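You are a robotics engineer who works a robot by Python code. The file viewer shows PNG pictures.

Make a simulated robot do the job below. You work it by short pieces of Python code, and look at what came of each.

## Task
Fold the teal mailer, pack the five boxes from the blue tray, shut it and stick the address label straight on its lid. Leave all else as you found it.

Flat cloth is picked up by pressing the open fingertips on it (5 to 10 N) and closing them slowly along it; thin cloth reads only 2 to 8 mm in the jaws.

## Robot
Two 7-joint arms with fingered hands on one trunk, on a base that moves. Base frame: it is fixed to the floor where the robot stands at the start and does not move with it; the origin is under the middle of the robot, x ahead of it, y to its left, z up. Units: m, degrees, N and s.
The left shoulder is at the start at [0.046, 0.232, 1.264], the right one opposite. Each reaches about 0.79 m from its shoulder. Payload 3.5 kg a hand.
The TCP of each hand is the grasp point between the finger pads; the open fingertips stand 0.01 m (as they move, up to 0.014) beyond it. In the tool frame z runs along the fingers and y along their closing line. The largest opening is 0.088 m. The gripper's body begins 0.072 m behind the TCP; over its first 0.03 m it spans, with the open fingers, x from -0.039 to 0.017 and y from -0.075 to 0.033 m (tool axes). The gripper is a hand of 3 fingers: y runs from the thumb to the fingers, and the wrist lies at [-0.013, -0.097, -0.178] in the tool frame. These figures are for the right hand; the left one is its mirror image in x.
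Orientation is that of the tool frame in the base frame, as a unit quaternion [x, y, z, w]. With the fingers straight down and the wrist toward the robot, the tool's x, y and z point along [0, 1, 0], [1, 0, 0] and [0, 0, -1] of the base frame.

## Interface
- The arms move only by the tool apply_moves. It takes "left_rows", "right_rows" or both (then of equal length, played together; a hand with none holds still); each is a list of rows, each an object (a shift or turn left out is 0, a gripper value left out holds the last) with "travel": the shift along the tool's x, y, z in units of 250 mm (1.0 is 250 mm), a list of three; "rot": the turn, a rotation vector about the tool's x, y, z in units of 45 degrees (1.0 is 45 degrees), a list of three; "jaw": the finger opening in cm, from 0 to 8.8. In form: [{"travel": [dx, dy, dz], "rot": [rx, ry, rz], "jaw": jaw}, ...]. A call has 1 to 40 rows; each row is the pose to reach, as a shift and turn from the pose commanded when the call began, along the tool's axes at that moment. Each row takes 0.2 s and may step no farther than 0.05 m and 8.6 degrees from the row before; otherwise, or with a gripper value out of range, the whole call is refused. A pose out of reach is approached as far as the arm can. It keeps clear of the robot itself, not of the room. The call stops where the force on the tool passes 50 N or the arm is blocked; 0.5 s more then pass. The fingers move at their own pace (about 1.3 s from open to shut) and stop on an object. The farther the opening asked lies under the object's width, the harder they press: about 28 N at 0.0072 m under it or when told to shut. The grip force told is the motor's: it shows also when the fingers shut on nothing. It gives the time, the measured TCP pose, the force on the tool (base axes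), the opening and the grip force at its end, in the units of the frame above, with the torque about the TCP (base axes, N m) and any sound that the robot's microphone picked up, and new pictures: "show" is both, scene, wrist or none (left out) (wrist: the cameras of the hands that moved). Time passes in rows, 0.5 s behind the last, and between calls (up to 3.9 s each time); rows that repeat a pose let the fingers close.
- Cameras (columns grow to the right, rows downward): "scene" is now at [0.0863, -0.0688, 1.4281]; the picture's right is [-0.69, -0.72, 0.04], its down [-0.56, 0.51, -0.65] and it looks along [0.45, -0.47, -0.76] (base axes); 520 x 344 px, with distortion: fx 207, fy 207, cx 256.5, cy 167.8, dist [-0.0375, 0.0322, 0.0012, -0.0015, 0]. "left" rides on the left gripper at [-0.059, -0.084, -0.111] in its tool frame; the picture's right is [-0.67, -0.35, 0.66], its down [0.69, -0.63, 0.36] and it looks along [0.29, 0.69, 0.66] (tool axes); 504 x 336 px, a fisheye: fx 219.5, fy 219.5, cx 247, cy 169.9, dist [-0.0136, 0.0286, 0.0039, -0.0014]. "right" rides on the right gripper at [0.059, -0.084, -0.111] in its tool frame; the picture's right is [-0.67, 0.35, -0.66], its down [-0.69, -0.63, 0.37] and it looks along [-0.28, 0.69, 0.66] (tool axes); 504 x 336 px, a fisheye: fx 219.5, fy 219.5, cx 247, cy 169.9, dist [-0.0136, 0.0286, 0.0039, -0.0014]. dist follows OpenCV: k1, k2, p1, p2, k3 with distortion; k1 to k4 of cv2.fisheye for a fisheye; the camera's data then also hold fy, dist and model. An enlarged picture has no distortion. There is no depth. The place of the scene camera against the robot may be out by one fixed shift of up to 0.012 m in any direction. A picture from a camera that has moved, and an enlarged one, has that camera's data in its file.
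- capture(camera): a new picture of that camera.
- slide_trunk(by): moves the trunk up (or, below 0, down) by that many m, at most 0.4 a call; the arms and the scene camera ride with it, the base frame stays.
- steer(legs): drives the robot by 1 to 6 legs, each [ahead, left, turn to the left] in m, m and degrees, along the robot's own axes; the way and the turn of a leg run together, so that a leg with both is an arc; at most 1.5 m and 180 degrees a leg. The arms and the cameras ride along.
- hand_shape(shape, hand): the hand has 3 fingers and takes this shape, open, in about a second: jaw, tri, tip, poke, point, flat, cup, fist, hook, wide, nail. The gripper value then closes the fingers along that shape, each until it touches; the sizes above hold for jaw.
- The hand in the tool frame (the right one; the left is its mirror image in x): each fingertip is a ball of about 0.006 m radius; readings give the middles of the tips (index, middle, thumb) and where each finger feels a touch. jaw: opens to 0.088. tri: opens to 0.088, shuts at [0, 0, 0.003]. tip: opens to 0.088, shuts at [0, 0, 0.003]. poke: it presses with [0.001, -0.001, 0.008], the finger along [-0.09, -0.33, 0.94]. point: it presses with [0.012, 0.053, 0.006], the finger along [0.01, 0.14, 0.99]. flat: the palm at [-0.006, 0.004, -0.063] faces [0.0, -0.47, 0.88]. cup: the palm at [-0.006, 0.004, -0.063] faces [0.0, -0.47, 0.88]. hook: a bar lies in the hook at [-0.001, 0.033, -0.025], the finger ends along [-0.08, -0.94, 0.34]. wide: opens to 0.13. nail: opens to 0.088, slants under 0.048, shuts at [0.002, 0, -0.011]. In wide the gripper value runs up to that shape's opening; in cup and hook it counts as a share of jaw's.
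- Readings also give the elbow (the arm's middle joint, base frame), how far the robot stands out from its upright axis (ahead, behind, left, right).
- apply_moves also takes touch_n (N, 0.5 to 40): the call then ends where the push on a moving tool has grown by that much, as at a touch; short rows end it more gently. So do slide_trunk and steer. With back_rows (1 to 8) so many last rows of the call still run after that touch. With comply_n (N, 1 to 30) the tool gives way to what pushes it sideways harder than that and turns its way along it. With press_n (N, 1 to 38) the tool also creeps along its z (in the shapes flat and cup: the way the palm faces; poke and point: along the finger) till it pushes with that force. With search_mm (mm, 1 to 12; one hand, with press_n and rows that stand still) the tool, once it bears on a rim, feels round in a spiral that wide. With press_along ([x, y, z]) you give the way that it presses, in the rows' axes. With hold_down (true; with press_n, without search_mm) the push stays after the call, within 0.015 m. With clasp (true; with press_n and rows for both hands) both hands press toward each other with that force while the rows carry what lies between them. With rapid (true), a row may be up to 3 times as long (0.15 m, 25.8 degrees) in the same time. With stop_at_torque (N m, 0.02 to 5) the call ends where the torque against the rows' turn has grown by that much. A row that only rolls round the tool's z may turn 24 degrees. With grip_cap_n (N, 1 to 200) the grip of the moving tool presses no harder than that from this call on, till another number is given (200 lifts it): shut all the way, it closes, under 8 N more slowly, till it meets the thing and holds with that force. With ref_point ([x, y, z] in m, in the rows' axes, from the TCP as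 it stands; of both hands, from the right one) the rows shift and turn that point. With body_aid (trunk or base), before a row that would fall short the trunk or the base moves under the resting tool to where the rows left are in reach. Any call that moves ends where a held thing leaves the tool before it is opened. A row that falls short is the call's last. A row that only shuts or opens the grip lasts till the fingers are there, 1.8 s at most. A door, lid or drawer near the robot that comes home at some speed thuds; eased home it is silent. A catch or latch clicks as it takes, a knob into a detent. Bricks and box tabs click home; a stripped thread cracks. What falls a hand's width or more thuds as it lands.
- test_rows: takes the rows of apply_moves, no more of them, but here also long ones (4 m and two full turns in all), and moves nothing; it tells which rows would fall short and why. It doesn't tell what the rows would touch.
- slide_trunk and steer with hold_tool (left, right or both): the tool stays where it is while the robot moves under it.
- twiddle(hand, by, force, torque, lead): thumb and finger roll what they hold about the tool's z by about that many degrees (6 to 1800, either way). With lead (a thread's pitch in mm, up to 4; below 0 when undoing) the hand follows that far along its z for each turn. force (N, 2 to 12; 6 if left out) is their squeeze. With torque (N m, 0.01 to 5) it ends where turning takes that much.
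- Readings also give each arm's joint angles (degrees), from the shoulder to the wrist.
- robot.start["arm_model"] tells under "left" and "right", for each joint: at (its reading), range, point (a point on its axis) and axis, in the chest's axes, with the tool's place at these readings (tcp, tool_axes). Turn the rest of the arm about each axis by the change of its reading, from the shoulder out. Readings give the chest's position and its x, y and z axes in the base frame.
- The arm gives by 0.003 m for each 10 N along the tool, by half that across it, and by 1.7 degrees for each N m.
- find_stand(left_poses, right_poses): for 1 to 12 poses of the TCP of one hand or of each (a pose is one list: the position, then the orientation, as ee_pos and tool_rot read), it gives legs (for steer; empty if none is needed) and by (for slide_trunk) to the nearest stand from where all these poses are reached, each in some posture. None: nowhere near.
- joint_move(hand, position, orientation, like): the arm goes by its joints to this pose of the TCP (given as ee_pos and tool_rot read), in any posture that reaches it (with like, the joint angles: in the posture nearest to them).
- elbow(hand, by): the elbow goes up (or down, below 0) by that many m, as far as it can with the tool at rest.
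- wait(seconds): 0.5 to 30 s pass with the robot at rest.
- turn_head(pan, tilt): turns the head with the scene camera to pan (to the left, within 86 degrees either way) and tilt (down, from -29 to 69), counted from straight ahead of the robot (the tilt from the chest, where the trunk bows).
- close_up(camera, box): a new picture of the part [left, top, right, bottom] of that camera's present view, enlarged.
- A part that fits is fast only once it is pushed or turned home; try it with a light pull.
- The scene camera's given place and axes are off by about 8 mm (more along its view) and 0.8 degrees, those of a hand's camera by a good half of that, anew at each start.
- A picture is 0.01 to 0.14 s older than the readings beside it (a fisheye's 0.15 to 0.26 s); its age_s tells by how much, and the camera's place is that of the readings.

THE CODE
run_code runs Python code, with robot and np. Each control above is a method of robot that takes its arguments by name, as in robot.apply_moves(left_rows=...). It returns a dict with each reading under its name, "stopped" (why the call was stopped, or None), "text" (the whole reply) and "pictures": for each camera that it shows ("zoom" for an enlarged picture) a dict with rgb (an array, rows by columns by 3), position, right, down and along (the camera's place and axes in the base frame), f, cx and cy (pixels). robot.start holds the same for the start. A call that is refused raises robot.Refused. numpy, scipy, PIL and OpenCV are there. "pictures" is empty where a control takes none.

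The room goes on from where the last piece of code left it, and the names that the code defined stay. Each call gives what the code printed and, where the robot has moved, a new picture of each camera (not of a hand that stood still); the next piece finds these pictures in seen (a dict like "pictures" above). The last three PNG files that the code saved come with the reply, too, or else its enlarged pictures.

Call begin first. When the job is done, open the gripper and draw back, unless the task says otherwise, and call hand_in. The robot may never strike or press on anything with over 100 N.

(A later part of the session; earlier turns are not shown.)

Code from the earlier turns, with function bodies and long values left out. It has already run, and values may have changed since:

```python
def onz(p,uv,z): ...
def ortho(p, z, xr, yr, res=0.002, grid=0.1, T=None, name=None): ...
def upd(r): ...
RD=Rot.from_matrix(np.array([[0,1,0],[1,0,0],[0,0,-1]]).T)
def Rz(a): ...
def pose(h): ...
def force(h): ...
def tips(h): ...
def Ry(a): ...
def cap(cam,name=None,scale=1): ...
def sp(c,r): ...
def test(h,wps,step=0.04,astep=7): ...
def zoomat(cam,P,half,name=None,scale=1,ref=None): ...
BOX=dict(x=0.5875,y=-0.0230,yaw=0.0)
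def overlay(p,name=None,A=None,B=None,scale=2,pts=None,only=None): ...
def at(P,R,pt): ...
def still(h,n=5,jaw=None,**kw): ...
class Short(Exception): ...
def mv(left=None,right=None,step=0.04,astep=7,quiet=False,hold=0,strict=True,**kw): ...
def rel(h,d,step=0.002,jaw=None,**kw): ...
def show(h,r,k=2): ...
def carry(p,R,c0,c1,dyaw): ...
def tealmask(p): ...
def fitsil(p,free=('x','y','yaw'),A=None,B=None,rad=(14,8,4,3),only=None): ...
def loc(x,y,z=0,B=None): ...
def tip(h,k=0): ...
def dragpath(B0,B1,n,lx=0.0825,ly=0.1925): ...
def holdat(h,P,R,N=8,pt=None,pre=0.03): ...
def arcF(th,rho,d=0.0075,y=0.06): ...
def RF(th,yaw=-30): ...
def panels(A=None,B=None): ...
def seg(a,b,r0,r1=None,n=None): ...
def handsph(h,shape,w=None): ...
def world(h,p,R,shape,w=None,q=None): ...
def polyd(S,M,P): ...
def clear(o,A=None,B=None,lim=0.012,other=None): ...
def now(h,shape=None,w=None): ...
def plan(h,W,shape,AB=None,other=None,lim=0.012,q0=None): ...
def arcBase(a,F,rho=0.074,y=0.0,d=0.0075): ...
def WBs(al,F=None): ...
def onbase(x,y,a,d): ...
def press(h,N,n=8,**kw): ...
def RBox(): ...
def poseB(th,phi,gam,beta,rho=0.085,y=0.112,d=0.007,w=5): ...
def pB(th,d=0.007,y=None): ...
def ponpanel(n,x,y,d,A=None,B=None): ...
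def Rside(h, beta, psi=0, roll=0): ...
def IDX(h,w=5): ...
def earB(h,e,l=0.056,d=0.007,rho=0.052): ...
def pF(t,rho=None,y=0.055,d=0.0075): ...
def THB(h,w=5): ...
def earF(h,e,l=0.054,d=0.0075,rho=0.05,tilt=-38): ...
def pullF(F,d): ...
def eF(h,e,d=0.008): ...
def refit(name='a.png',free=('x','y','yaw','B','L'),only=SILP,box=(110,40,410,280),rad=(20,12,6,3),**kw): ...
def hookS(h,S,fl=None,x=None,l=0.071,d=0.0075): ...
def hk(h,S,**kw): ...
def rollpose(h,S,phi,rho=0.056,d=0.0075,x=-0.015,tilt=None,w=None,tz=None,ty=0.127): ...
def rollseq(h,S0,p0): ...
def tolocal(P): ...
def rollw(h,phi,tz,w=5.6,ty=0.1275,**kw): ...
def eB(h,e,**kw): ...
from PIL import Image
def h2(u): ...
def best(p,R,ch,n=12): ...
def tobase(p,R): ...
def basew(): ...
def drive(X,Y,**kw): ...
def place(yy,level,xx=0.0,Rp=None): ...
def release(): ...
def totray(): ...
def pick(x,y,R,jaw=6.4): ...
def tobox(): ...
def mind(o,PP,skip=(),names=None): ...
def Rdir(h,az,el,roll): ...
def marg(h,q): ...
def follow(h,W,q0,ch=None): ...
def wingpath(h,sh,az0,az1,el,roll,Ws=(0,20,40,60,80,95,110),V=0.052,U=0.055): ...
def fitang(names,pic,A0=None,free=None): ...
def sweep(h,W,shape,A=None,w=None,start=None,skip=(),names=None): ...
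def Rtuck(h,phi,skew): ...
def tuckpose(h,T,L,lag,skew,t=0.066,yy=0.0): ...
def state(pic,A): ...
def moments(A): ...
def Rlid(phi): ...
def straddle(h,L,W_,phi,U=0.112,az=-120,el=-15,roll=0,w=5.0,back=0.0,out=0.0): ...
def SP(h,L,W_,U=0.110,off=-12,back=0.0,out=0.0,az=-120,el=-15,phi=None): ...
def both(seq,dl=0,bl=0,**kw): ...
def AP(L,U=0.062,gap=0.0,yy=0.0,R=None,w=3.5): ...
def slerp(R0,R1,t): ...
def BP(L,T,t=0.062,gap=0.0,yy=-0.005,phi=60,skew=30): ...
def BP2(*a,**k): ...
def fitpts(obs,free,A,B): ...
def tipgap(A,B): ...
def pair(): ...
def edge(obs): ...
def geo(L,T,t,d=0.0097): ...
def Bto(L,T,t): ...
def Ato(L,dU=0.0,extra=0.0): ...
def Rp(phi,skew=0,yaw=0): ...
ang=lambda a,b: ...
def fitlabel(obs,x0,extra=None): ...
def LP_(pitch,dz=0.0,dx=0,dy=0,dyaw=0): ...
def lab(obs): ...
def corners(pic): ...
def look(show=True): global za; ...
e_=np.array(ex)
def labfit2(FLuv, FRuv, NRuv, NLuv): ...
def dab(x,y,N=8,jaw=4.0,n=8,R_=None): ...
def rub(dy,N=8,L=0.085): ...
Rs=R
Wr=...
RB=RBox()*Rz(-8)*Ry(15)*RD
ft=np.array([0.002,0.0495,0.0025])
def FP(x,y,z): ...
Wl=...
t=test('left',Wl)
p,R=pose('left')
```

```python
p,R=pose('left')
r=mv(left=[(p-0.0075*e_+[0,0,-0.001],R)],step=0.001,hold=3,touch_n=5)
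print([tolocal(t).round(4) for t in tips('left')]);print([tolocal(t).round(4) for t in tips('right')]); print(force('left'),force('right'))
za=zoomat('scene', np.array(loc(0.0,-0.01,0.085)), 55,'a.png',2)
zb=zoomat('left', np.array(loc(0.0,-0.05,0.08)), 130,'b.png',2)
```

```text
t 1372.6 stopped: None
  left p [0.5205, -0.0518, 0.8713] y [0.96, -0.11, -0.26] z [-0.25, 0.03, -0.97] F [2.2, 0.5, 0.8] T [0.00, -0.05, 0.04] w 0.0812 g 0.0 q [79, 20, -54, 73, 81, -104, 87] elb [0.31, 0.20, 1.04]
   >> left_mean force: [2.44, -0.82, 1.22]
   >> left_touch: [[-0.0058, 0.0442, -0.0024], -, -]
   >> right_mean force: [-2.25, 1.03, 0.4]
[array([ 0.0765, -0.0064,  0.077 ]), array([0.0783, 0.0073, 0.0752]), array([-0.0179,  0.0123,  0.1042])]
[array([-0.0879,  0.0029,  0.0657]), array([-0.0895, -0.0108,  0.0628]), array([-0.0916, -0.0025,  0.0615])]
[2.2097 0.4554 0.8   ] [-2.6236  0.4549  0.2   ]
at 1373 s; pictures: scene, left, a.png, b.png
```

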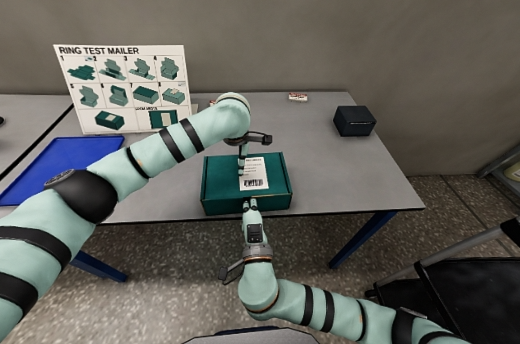

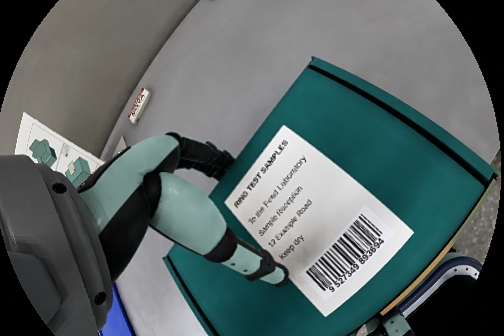

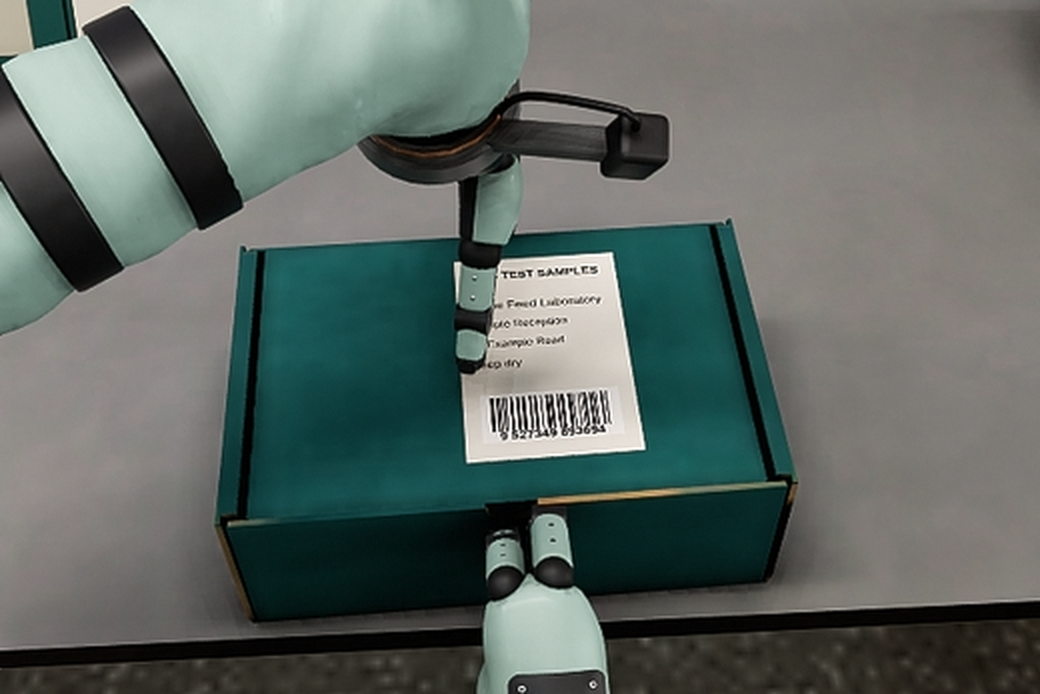

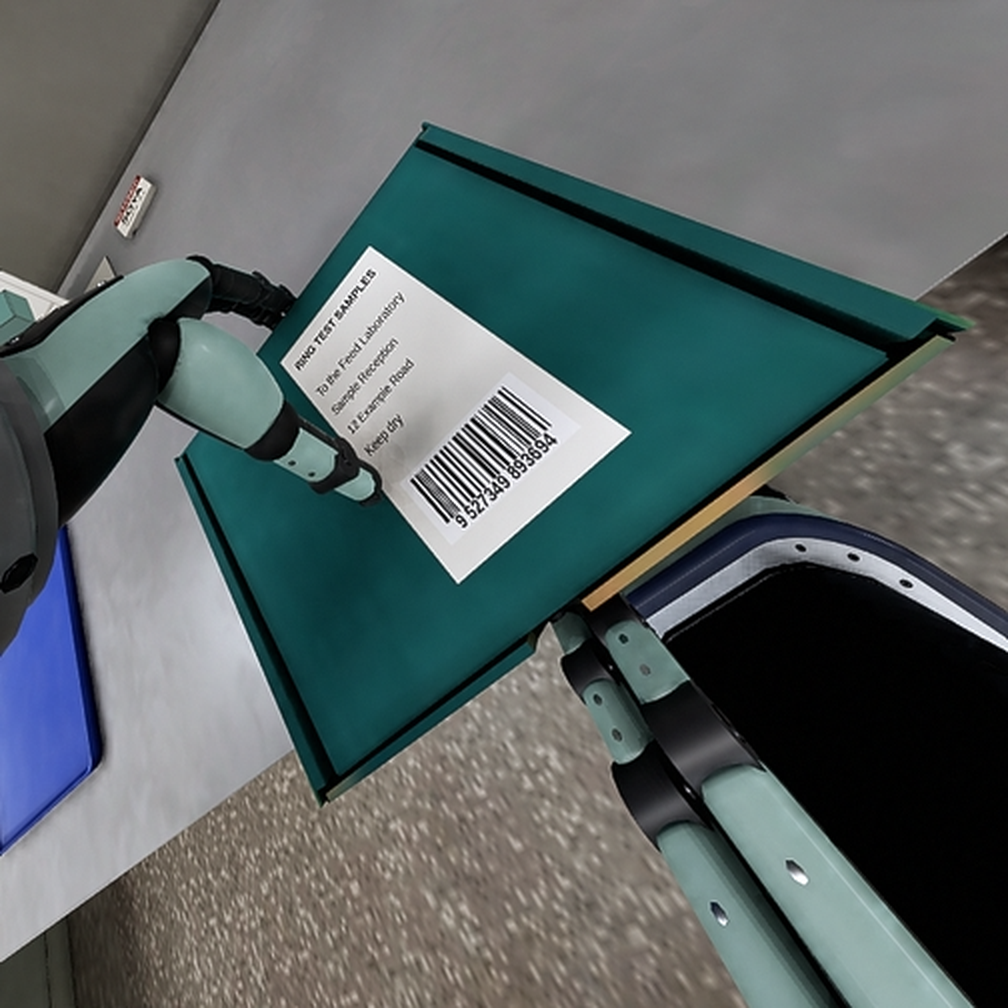

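```python
p,R=pose('left')
W_=[(p+0.012*e_,R),(p+0.012*e_+[0,0,0.05],R),(np.array([0.55,0.10,0.94]),RBox()*Rz(-45)*RD),(np.array([0.52,0.20,0.87]),RBox()*Rz(-75)*RD)]
print(test('left',W_))
mv(left=W_,step=0.025,hold=1)
p,R=pose('right')
mv(right=[(p-0.02*e_,R),(np.array([0.375,-0.10,0.86]),R),(np.array([0.39,-0.22,0.90]),R)],step=0.02,hold=1)
za=zoomat('scene', np.array(loc(0.0,-0.01,0.085)), 45,'a.png',2)
zb=zoomat('left', np.array(loc(0.0,0.10,0.045)), 90,'b.png',2)
zr=zoomat('right', np.array(loc(-0.03,-0.06,0.05)), 90,'c.png',2)
```

```text
every row is in reach
left fingertips at the last pose, as now bent (base frame): [[0.544, -0.077, 0.866], [0.557, -0.084, 0.865], [0.561, 0.017, 0.867]]
t 1379.5 stopped: None
  left p [0.5191, 0.1991, 0.8695] y [0.29, -0.96, 0.00] z [-0.01, -0.01, -1.00] F [-0.3, 0.4, -0.4] T [0.03, 0.06, -0.03] w 0.0823 g 0.1 q [54, 48, -26, 76, 116, -95, -22] elb [0.23, 0.38, 1.00]
t 1382.1 stopped: None
  right p [0.3888, -0.2217, 0.8998] y [0.50, -0.03, 0.86] z [0.87, 0.03, -0.50] F [-0.0, -0.1, 0.5] T [0.00, 0.00, -0.01] w 0.0 g 9.5 q [15, 51, -50, 135, -39, -80, 114] elb [0.06, -0.49, 0.91]
at 1382 s; pictures: scene, right, left, a.png, b.png, c.png
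```

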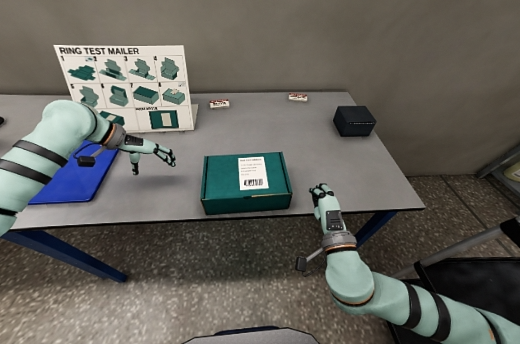

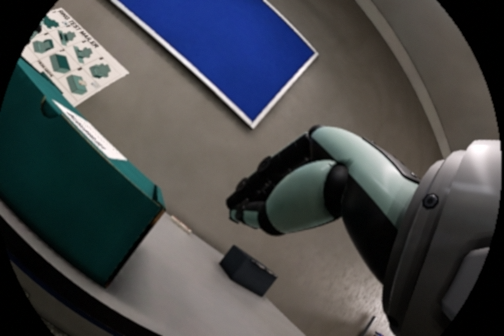

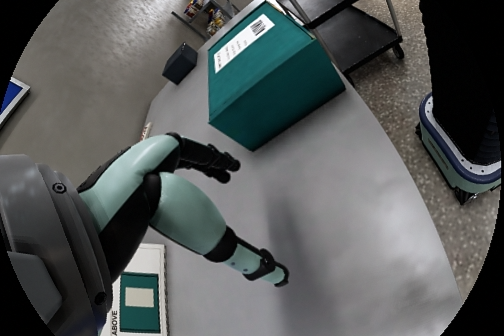

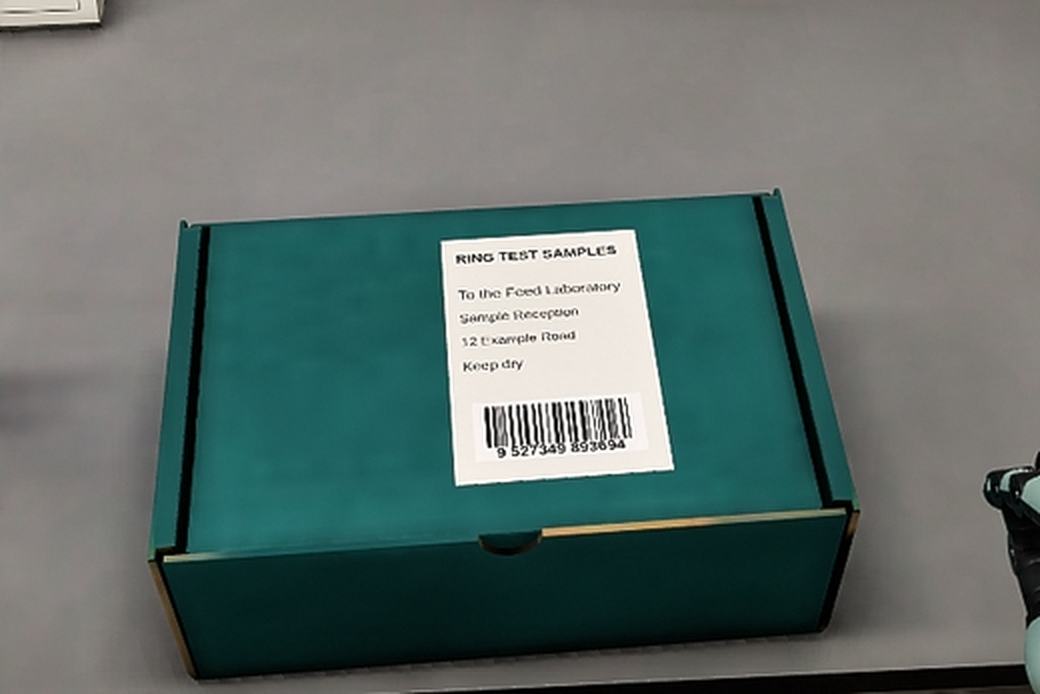

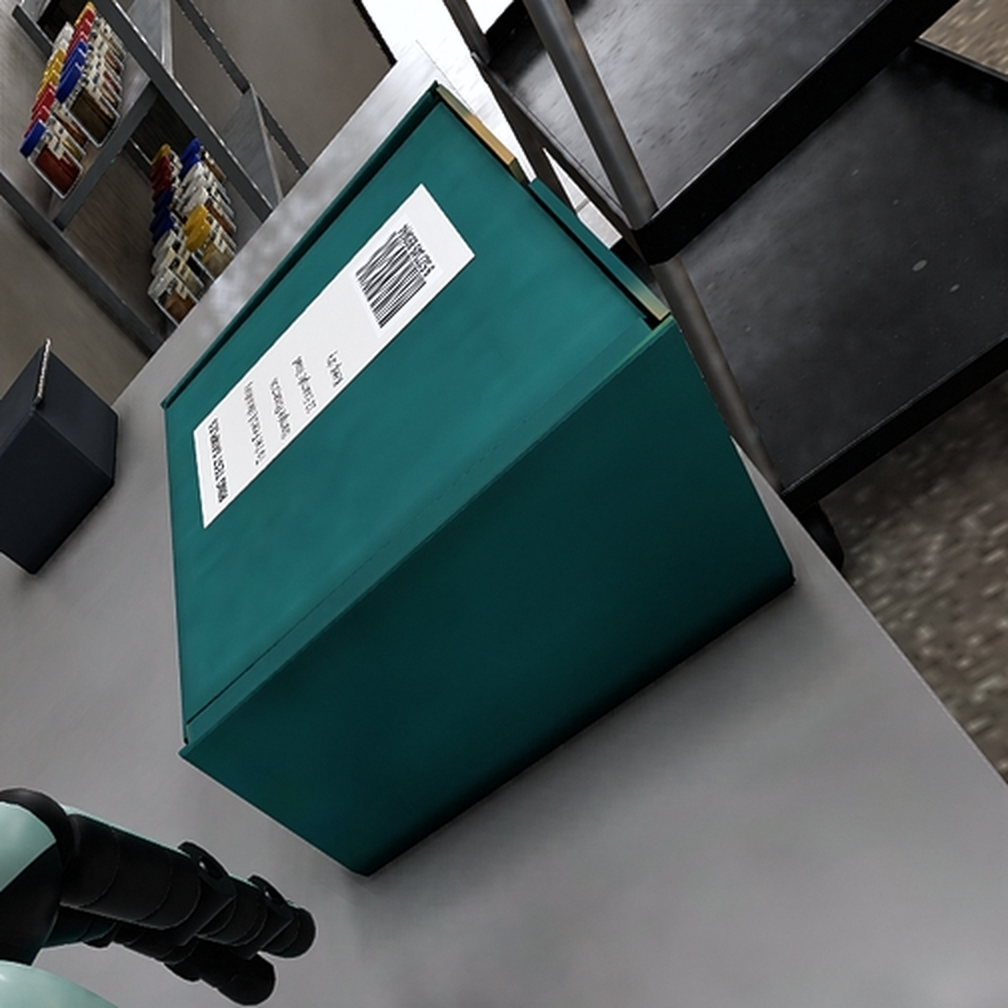

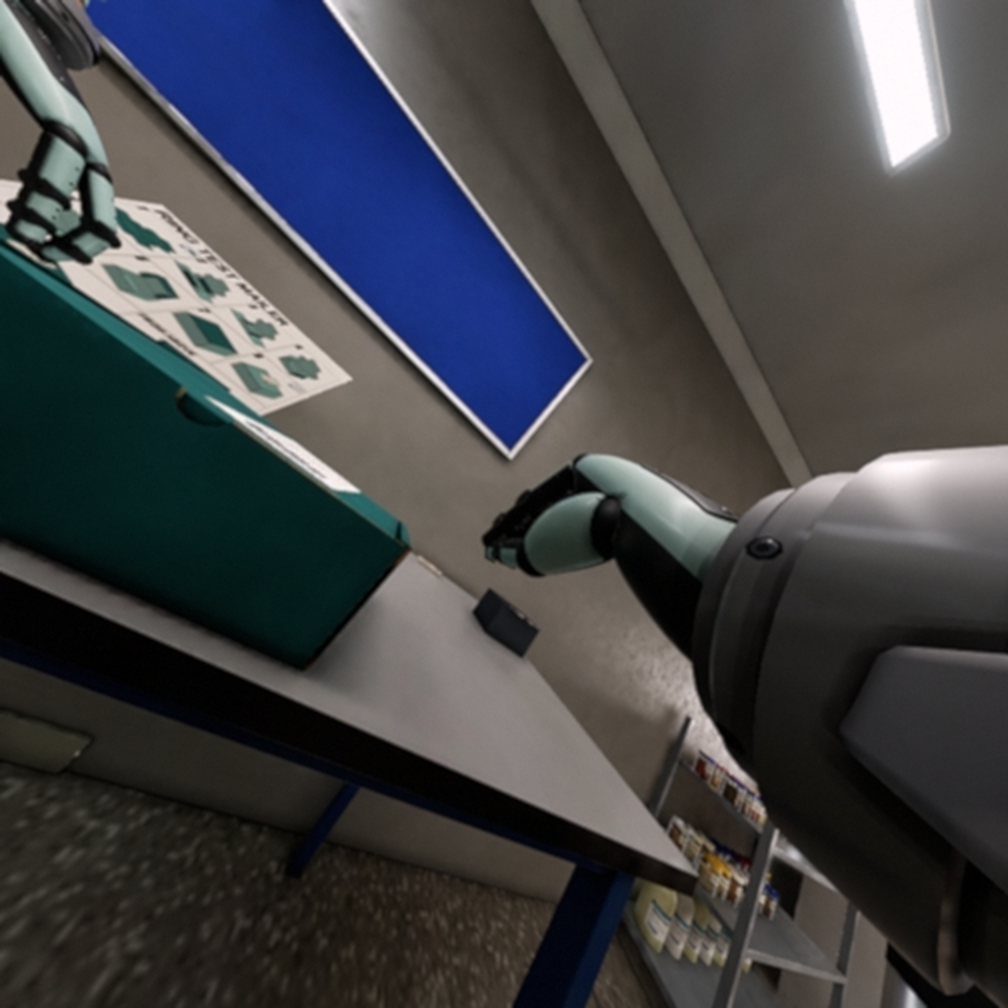

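```python
BOX['x']=0.489
RP=RBox()*Ry(-50)*Rz(96)*RD
W_=[(np.array([0.37,-0.17,0.88]),RP,8.0),(np.array([0.375,-0.062,0.812]),RP,8.0),(np.array([0.395,-0.062,0.812]),RP,8.0),(np.array([0.445,-0.0606,0.812]),RP,8.0)]
t=test('right',W_); print(t)
if 'every row' in t:
    mv(right=W_[:2],step=0.025,hold=2)
    print([tolocal(t).round(4) for t in tips('right')])
    za=zoomat('scene', np.array(loc(0.0,-0.01,0.085)), 65,'a.png',2)
```

```text
every row is in reach
right fingertips at the last pose, as now bent (base frame): [[0.382, -0.237, 0.807], [0.39, -0.241, 0.818], [0.383, -0.243, 0.812]]
t 1386.9 stopped: None
  right p [0.3781, -0.0619, 0.8132] y [-0.10, 0.99, -0.08] z [0.77, 0.02, -0.64] F [-0.6, 0.3, -0.4] T [0.01, 0.02, 0.01] w 0.0803 g 0.1 q [73, 50, -94, 127, 14, -56, 32] elb [0.28, -0.43, 1.05]
   >> left_mean force: [-0.21, -0.08, 0.39]
   >> right_mean force: [0.54, 0.22, -0.73]
[array([-0.1138,  0.0408,  0.0232]), array([-0.1068,  0.046 ,  0.035 ]), array([-0.106 , -0.0477,  0.0353])]
at 1387 s; pictures: scene, right, a.png
```

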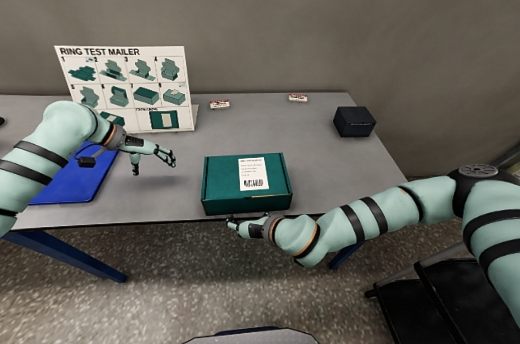

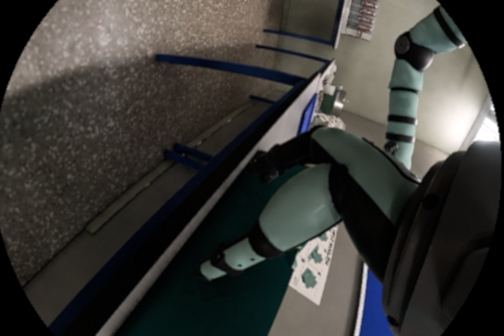

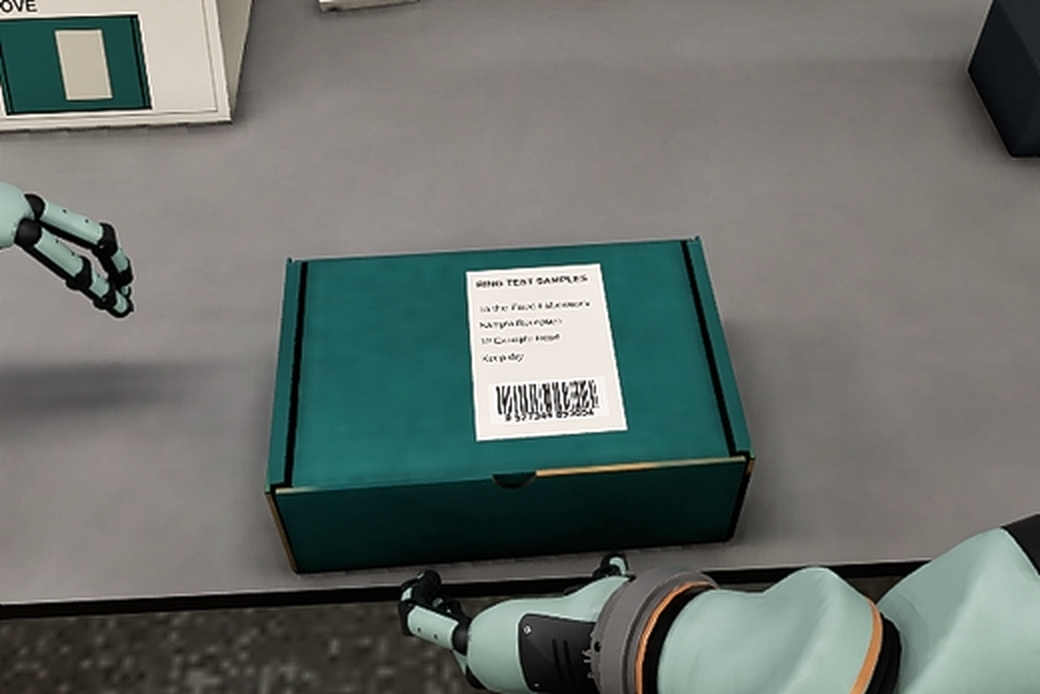

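```python
p,R=pose('right')
r=mv(right=[(p+0.064*e_,R)],step=0.004,hold=1,touch_n=5)
print([tolocal(t).round(4) for t in tips('right')])
p,R=pose('right')
mv(right=[(p-0.03*e_+[0,0,0.005],R)],step=0.015,hold=1)
za=zoomat('scene', np.array(loc(0.03,-0.01,0.085)), 50,'a.png',2)
```

```text
t 1390.6 stopped: None
  right p [0.4409, -0.0609, 0.8119] y [-0.10, 0.99, -0.08] z [0.77, 0.02, -0.64] F [-1.8, 0.4, 0.3] T [-0.01, 0.02, 0.02] w 0.0794 g 0.0 q [78, 49, -95, 115, 15, -43, 28] elb [0.28, -0.42, 1.07]
   >> right_touch: [-, [-0.0133, 0.0479, 0.0103], [-0.0054, -0.0523, 0.0069]]
[array([-0.0511,  0.0401,  0.0219]), array([-0.0441,  0.0453,  0.0336]), array([-0.0433, -0.0469,  0.0348])]
t 1391.5 stopped: None
  right p [0.4113, -0.0620, 0.8176] y [-0.10, 0.99, -0.08] z [0.77, 0.03, -0.64] F [-0.2, 0.1, -0.8] T [0.01, 0.02, -0.03] w 0.0793 g 0.1 q [76, 50, -94, 122, 16, -50, 29] elb [0.28, -0.43, 1.06]
at 1392 s; pictures: scene, right, a.png
```

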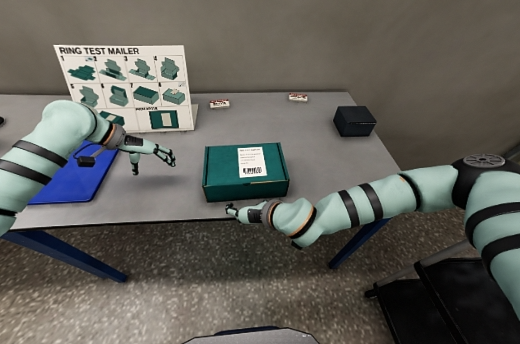

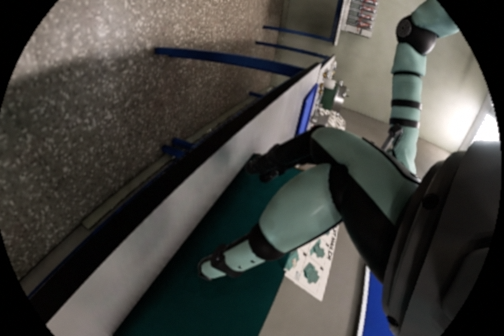

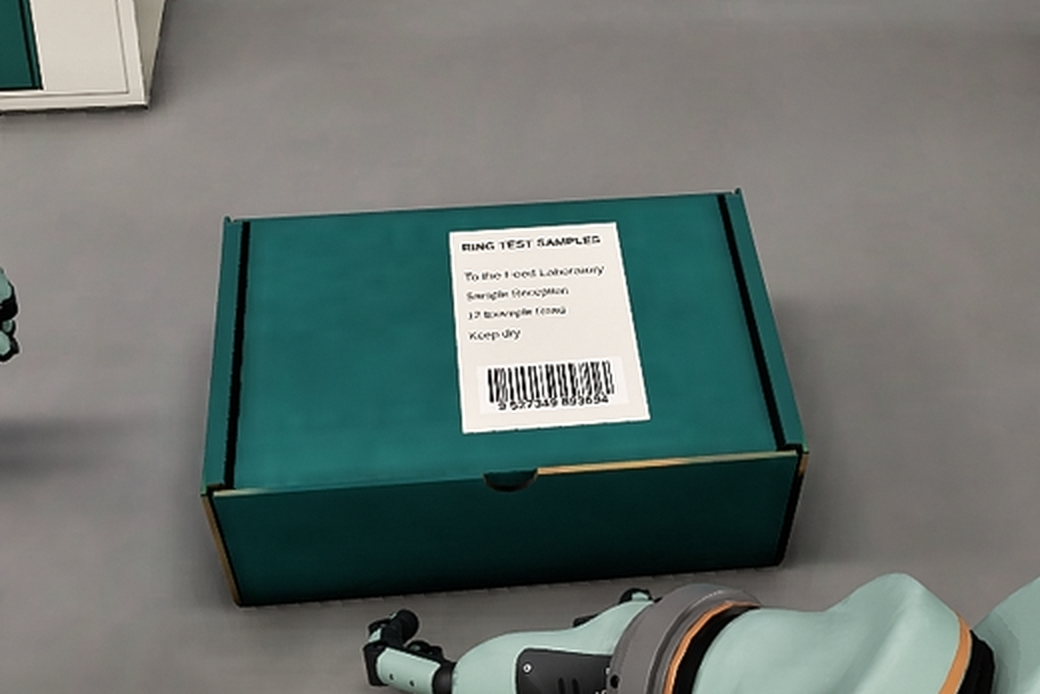

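```python
P=[onz(za,h2(uv),z)[0] for uv,z in [((250,222),.8665),((716,195),.8665),((449,233),.8662),((615,222),.8662),((650,419),.862),((463,433),.862)]]
yaw=np.degrees(np.arctan2(P[1][0]-P[0][0],P[0][1]-P[1][1])); m=(P[0]+P[1])/2
BOX['yaw']=round(float(yaw),1); cc=m-Rz(yaw).apply([0.0737,0,0]); BOX['x'],BOX['y']=float(cc[0]),float(cc[1]); print(BOX['x'],BOX['y'],BOX['yaw'])
for q in P: print(tolocal(q))
e_=RBox().apply([1,0,0])
RQ=RBox()*Ry(-38)*RD
ftr=np.array([-0.002,0.047,0.0025])
def FQ(x,y,z): return loc(x,y,z)-RQ.apply(ftr)
W_=[(np.array([0.40,-0.10,0.88]),slerp(pose('right')[1],RQ,0.5),8.8),(FQ(-0.06,-0.02,0.125),RQ,8.8),(FQ(-0.040,-0.02,0.110),RQ,8.8),(FQ(-0.040,-0.02,0.097),RQ,8.8),(FQ(-0.040,-0.02,0.086),RQ,8.8)]
t=test('right',W_); print(t)
if 'every row' in t:
    mv(right=W_[:4],step=0.02,hold=2)
    print([tolocal(t).round(4) for t in tips('right')])
    za=zoomat('scene', np.array(loc(0.0,-0.01,0.085)), 45,'a.png',2)
    zb=zoomat('left', np.array(loc(-0.05,0.0,0.07)), 70,'b.png',2)
```

```text
0.5322234169544864 -0.0566558063198727 2.4
[0.0737 0.1077 0.0865]
[ 0.0737 -0.1077  0.0865]
[0.0591 0.0178 0.0862]
[ 0.0599 -0.0583  0.0862]
[-0.0529 -0.0591  0.082 ]
[-0.0533  0.0177  0.082 ]
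every row is in reach
right fingertips at the last pose, as now bent (base frame): [[0.417, -0.267, 0.863], [0.413, -0.281, 0.865], [0.349, -0.245, 0.809]]
t 1395.4 stopped: None
  right p [0.4517, -0.0762, 0.8493] y [0.79, 0.03, 0.61] z [0.61, 0.02, -0.79] F [-1.2, 0.1, -0.9] T [0.00, 0.02, 0.03] w 0.0829 g 0.1 q [37, 25, -55, 116, -5, -94, 98] elb [0.18, -0.36, 0.87]
   >> left_mean force: [-0.1, -0.17, 0.01]
   >> right_mean force: [0.03, -0.18, 0.06]
[array([-0.0409, -0.0116,  0.0974]), array([-0.0405, -0.0255,  0.0978]), array([-0.1203, -0.016 ,  0.0379])]
at 1395 s; pictures: scene, right, a.png, b.png
```

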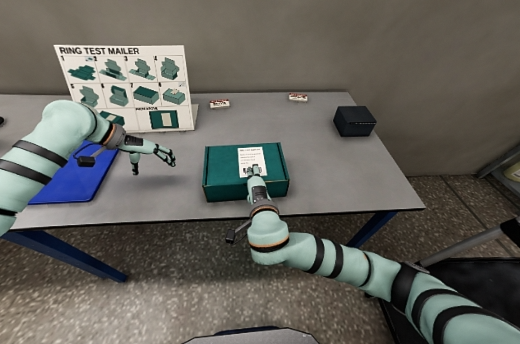

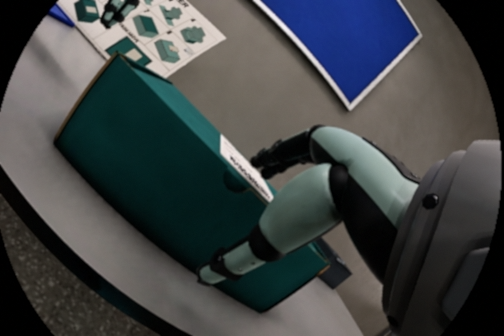

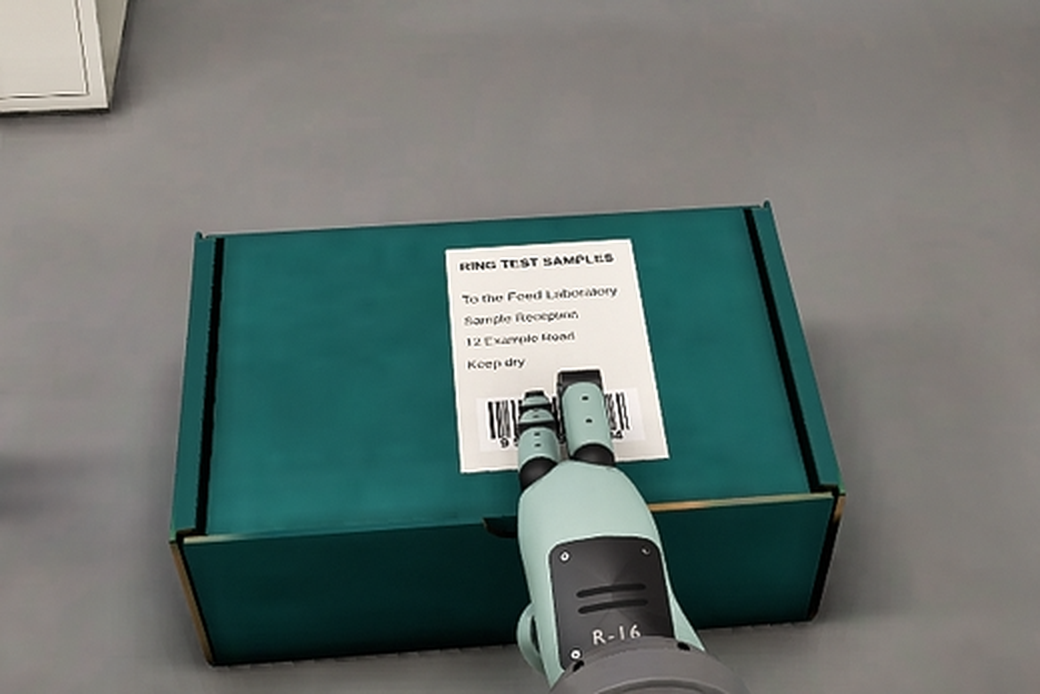

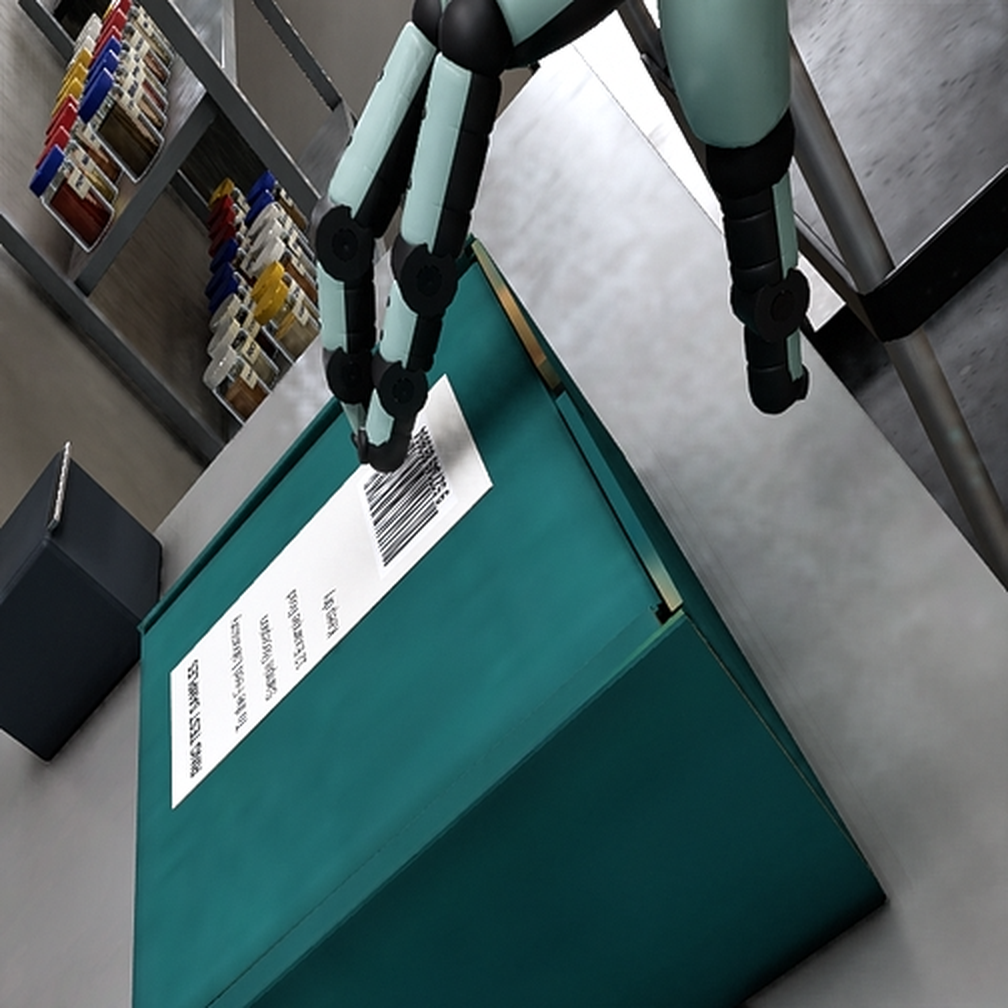

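```python
z0=za
p,R=pose('right')
r=mv(right=[(p+[0,0,-0.005],R)],step=0.002,hold=1)
r=still('right',10,press_n=2,press_along=[float(x) for x in R.inv().apply([0,0,-1])])
p,R=pose('right')
r=mv(right=[(p-0.007*e_,R)],step=0.001,hold=2,press_n=2,press_along=[float(x) for x in R.inv().apply([0,0,-1])])
print([tolocal(t).round(4) for t in tips('right')])
p,R=pose('right')
mv(right=[(p+[0,0,0.012],R)],step=0.004,hold=1)
za=zoomat('scene', np.array(loc(0.0,-0.01,0.085)), 45,'a.png',2)
```

```text
t 1396.3 stopped: None
  right p [0.4543, -0.0770, 0.8453] y [0.79, 0.03, 0.61] z [0.61, 0.02, -0.79] F [-0.2, 0.1, -1.3] T [0.04, 0.02, -0.04] w 0.0829 g 0.0 q [37, 25, -56, 116, -5, -93, 98] elb [0.18, -0.36, 0.87]
t 1398.8 stopped: None
  right p [0.4543, -0.0767, 0.8405] y [0.79, 0.03, 0.62] z [0.62, 0.03, -0.79] F [0.1, 0.0, 0.2] T [0.02, -0.04, -0.01] w 0.0827 g 0.1 q [37, 25, -56, 115, -6, -92, 98] elb [0.17, -0.36, 0.87]
   >> left_mean force: [0.16, 0.09, -0.08]
   >> right_mean force: [-0.03, 0.07, 0.58]
   >> right_touch: [-, [-0.0092, 0.047, 0.0081], -]
t 1400.9 stopped: None
  right p [0.4478, -0.0772, 0.8383] y [0.79, 0.04, 0.62] z [0.62, 0.03, -0.79] F [1.2, 0.4, 1.2] T [-0.04, -0.06, 0.00] w 0.0834 g 0.0 q [36, 25, -56, 116, -7, -93, 98] elb [0.17, -0.37, 0.87]
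   >> left_mean force: [0.31, 0.08, 0.12]
   >> right_mean force: [0.74, -0.39, 1.8]
   >> right_touch: [[0.0054, 0.0468, 0.0063], [-0.0091, 0.0482, 0.0068], -]
[array([-0.0443, -0.012 ,  0.0872]), array([-0.0434, -0.0265,  0.0875]), array([-0.1241, -0.0171,  0.0267])]
t 1401.9 stopped: None
  right p [0.4476, -0.0780, 0.8489] y [0.79, 0.03, 0.61] z [0.61, 0.02, -0.79] F [0.4, 0.7, 0.8] T [-0.02, -0.01, 0.00] w 0.0829 g 0.0 q [36, 25, -55, 117, -5, -94, 97] elb [0.17, -0.37, 0.87]
at 1402 s; pictures: scene, right, a.png
```

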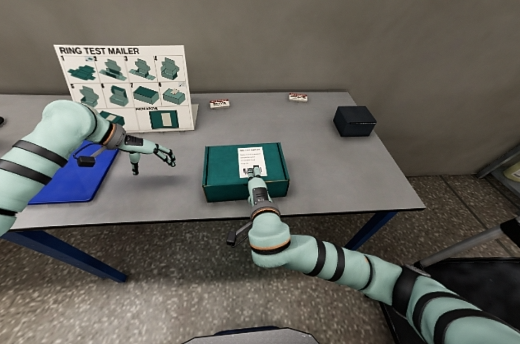

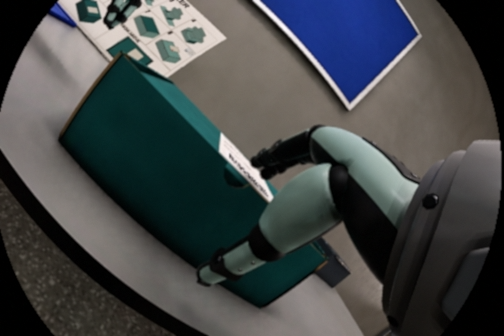

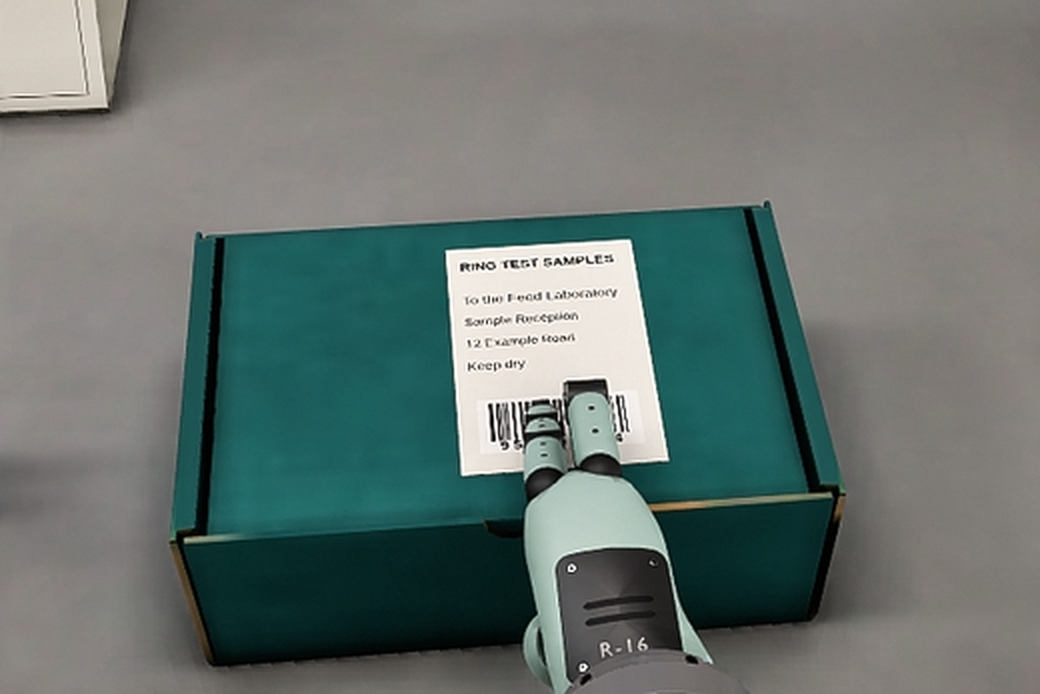

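```python
p,R=pose('right')
Wr=[(p+[-0.02,0,0.04],R,8.8),(np.array([0.39,-0.20,0.95]),R,8.8),(np.array([0.37,-0.30,0.99]),Rz(10)*R,8.8)]
print(test('right',Wr))
p2,R2=pose('left')
Wl=[(p2+[-0.02,0.01,0.07],R2,8.8),(np.array([0.42,0.26,1.0]),Rz(-60)*RD,8.8)]
print(test('left',Wl))
```

```text
right hand would fall short: row 6, 7, 8, 9 (row 6: joint 4 at its end (1 is at the shoulder); short by 0.033 m and 0.0 degrees; the last pose is in reach with the trunk moved by 0.05 m; with body_aid the robot looks for a place from which the rows are in reach)
right fingertips at the last pose, as now bent (base frame): [[0.252, -0.429, 1.02], [0.251, -0.443, 1.02], [0.174, -0.417, 0.96]]
every row is in reach
left fingertips at the last pose, as now bent (base frame): [[0.489, 0.012, 0.997], [0.503, 0.013, 0.995], [0.485, 0.112, 0.998]]
at 1402 s; pictures: scene
```

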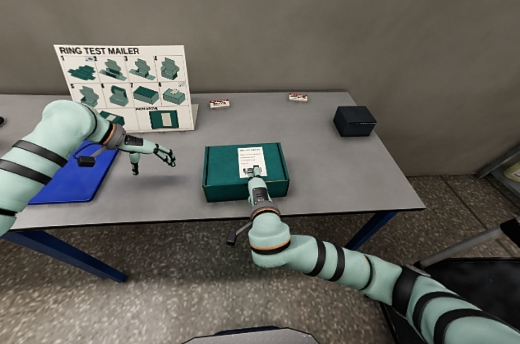

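```python
Wr=[(p+[-0.02,0,0.04],R,8.8),(np.array([0.44,-0.16,0.96]),Rz(10)*Ry(-20)*RD,8.8),(np.array([0.44,-0.30,1.0]),Rz(20)*Ry(-10)*RD,8.8)]
t=test('right',Wr); print(t)
if 'every row' in t:
    mv(right=Wr,step=0.025,hold=1)
    mv(left=Wl,step=0.03,hold=1)
    upd(robot.wait(seconds=8))
    cap('scene','a.png',2)
    za=zoomat('scene', np.array(loc(0.0,0,0.06)), 38,'b.png',2)
    zc=zoomat('scene', np.array([0.9,-0.15,0.8]), 60,'c.png',2)
```

```text
every row is in reach
right fingertips at the last pose, as now bent (base frame): [[0.325, -0.453, 1.008], [0.325, -0.467, 1.007], [0.227, -0.451, 0.992]]
t 1405.0 stopped: None
  right p [0.4405, -0.3011, 1.0011] y [0.92, 0.34, 0.18] z [0.17, 0.06, -0.98] F [-0.8, 0.6, -0.2] T [-0.05, 0.01, -0.01] w 0.0829 g 0.0 q [36, 49, 5, 127, 92, -114, 56] elb [0.16, -0.49, 0.96]
t 1407.7 stopped: None
  left p [0.4212, 0.2604, 0.9980] y [0.49, -0.87, -0.00] z [0.00, 0.01, -1.00] F [0.5, 0.0, 0.0] T [0.01, 0.04, 0.01] w 0.0823 g 0.1 q [43, 76, -13, 106, 130, -93, 1] elb [0.14, 0.47, 1.08]
at 1416 s; pictures: scene, right, left, a.png, b.png, c.png
```

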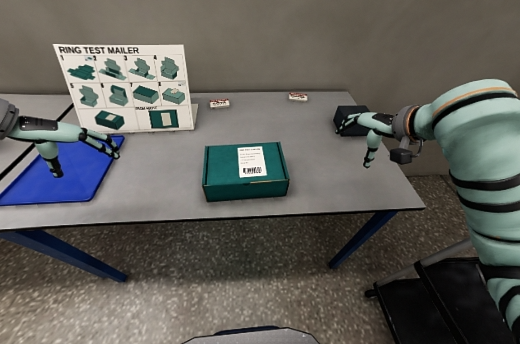

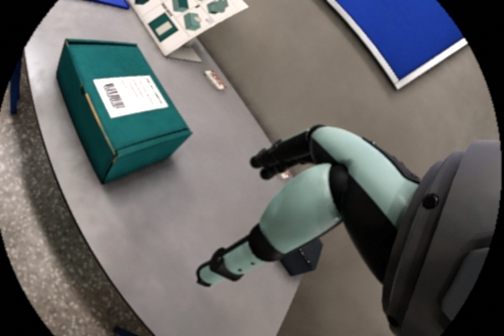

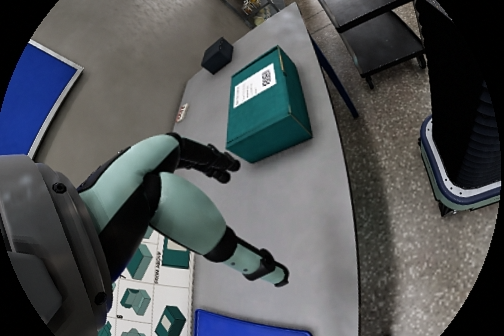

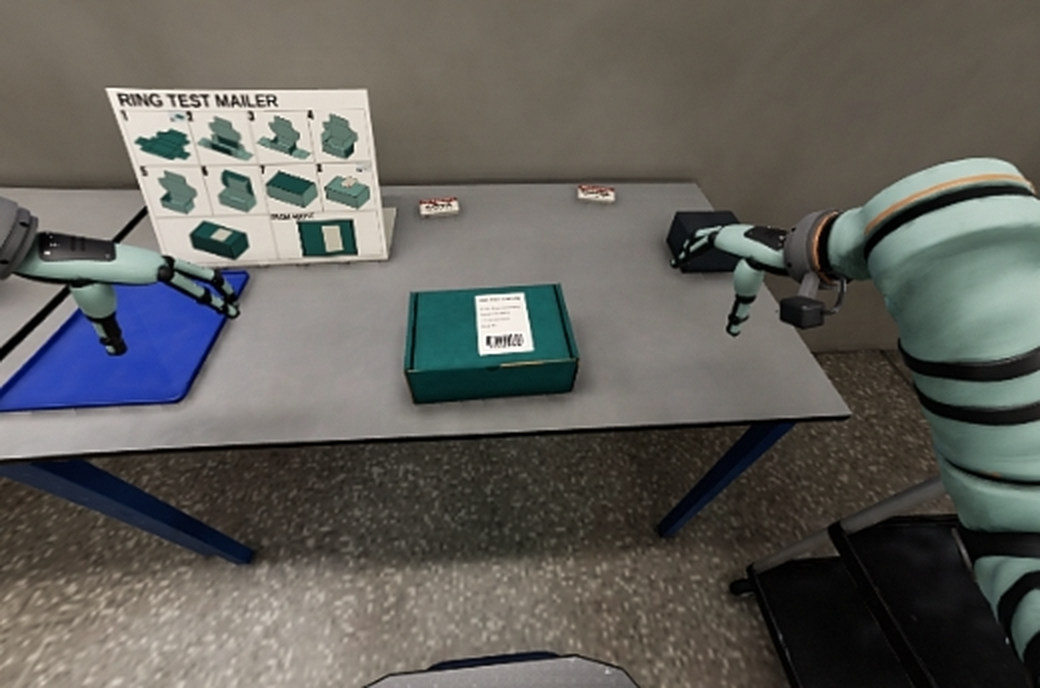

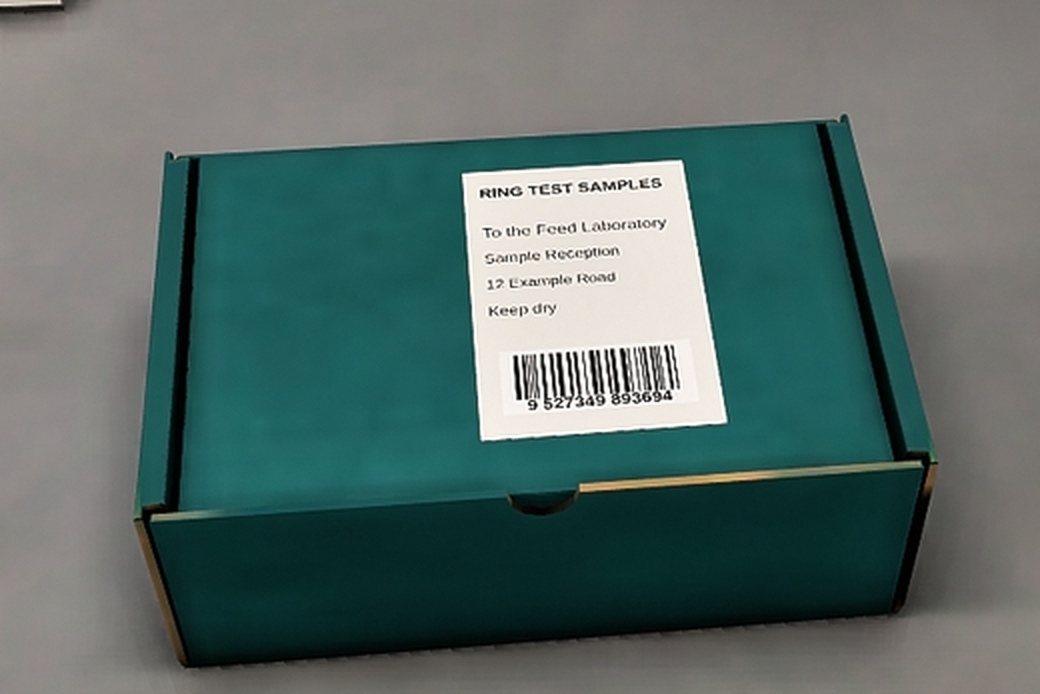

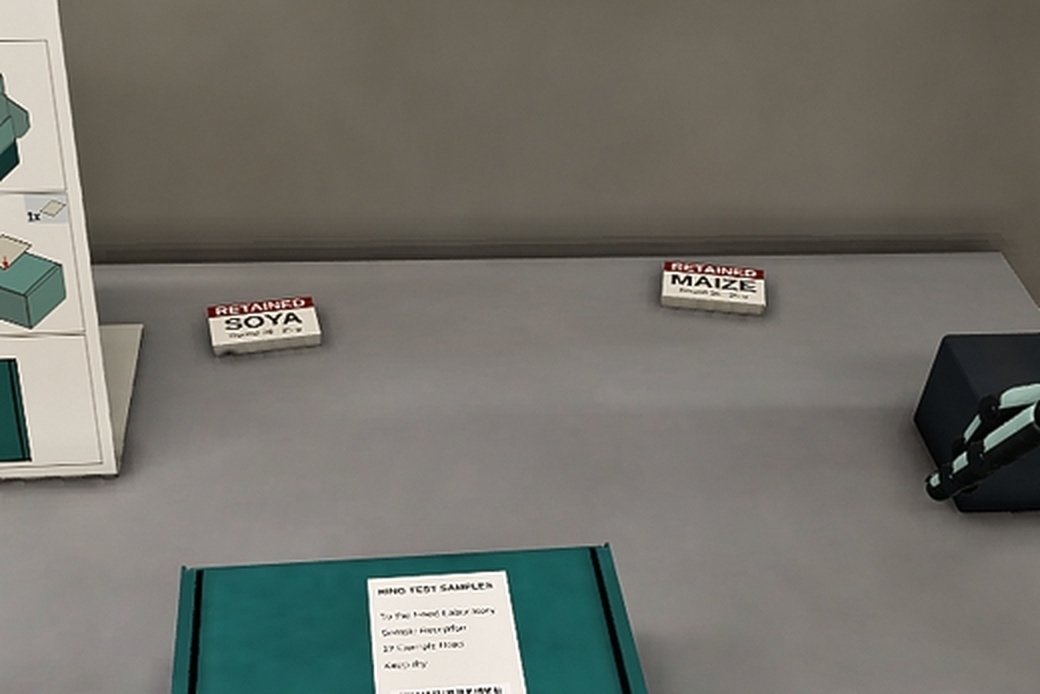

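```python
def onlid(uv):
    z=0.864
    for i in range(4):
        q=tolocal(onz(za,h2(uv),z)[0]); z=0.8665-(0.074-q[0])*0.04
    return q
Lid=[onlid(u) for u in [(199,157),(817,123),(893,461),(178,512)]]
Lab=[onlid(u) for u in [(462,173),(682,159),(727,423),(481,440)]]
print(np.round(Lid,4)); print(np.round(Lab,4))
a=lambda p,q: np.degrees(np.arctan2(p[1]-q[1],p[0]-q[0]))
print('lid sides',a(Lid[0],Lid[3]),a(Lid[1],Lid[2]),'label sides',a(Lab[0],Lab[3]),a(Lab[1],Lab[2]),'centre',np.mean(Lab,0))
cn=cap('scene')
Image.fromarray(robot.start['pictures']['scene']['rgb']).resize((1040,688),Image.LANCZOS).save('a.png')
ortho(cn,0.79,(0.38,1.1),(-0.7,0.7),res=0.0014,grid=0.1,name='b.png')
```

```text
[[ 0.0747  0.1077  0.0865]
 [ 0.0738 -0.1085  0.0865]
 [-0.0727 -0.1076  0.0806]
 [-0.0721  0.1086  0.0807]]
[[ 0.0597  0.0178  0.0859]
 [ 0.0601 -0.0586  0.0859]
 [-0.054  -0.0587  0.0814]
 [-0.0537  0.0176  0.0814]]
lid sides -0.31888636762623795 -0.353060287426537 label sides 0.135169182374125 0.08652341203479691 centre [ 0.003  -0.0205  0.0837]
at 1416 s; pictures: a.png, b.png
```

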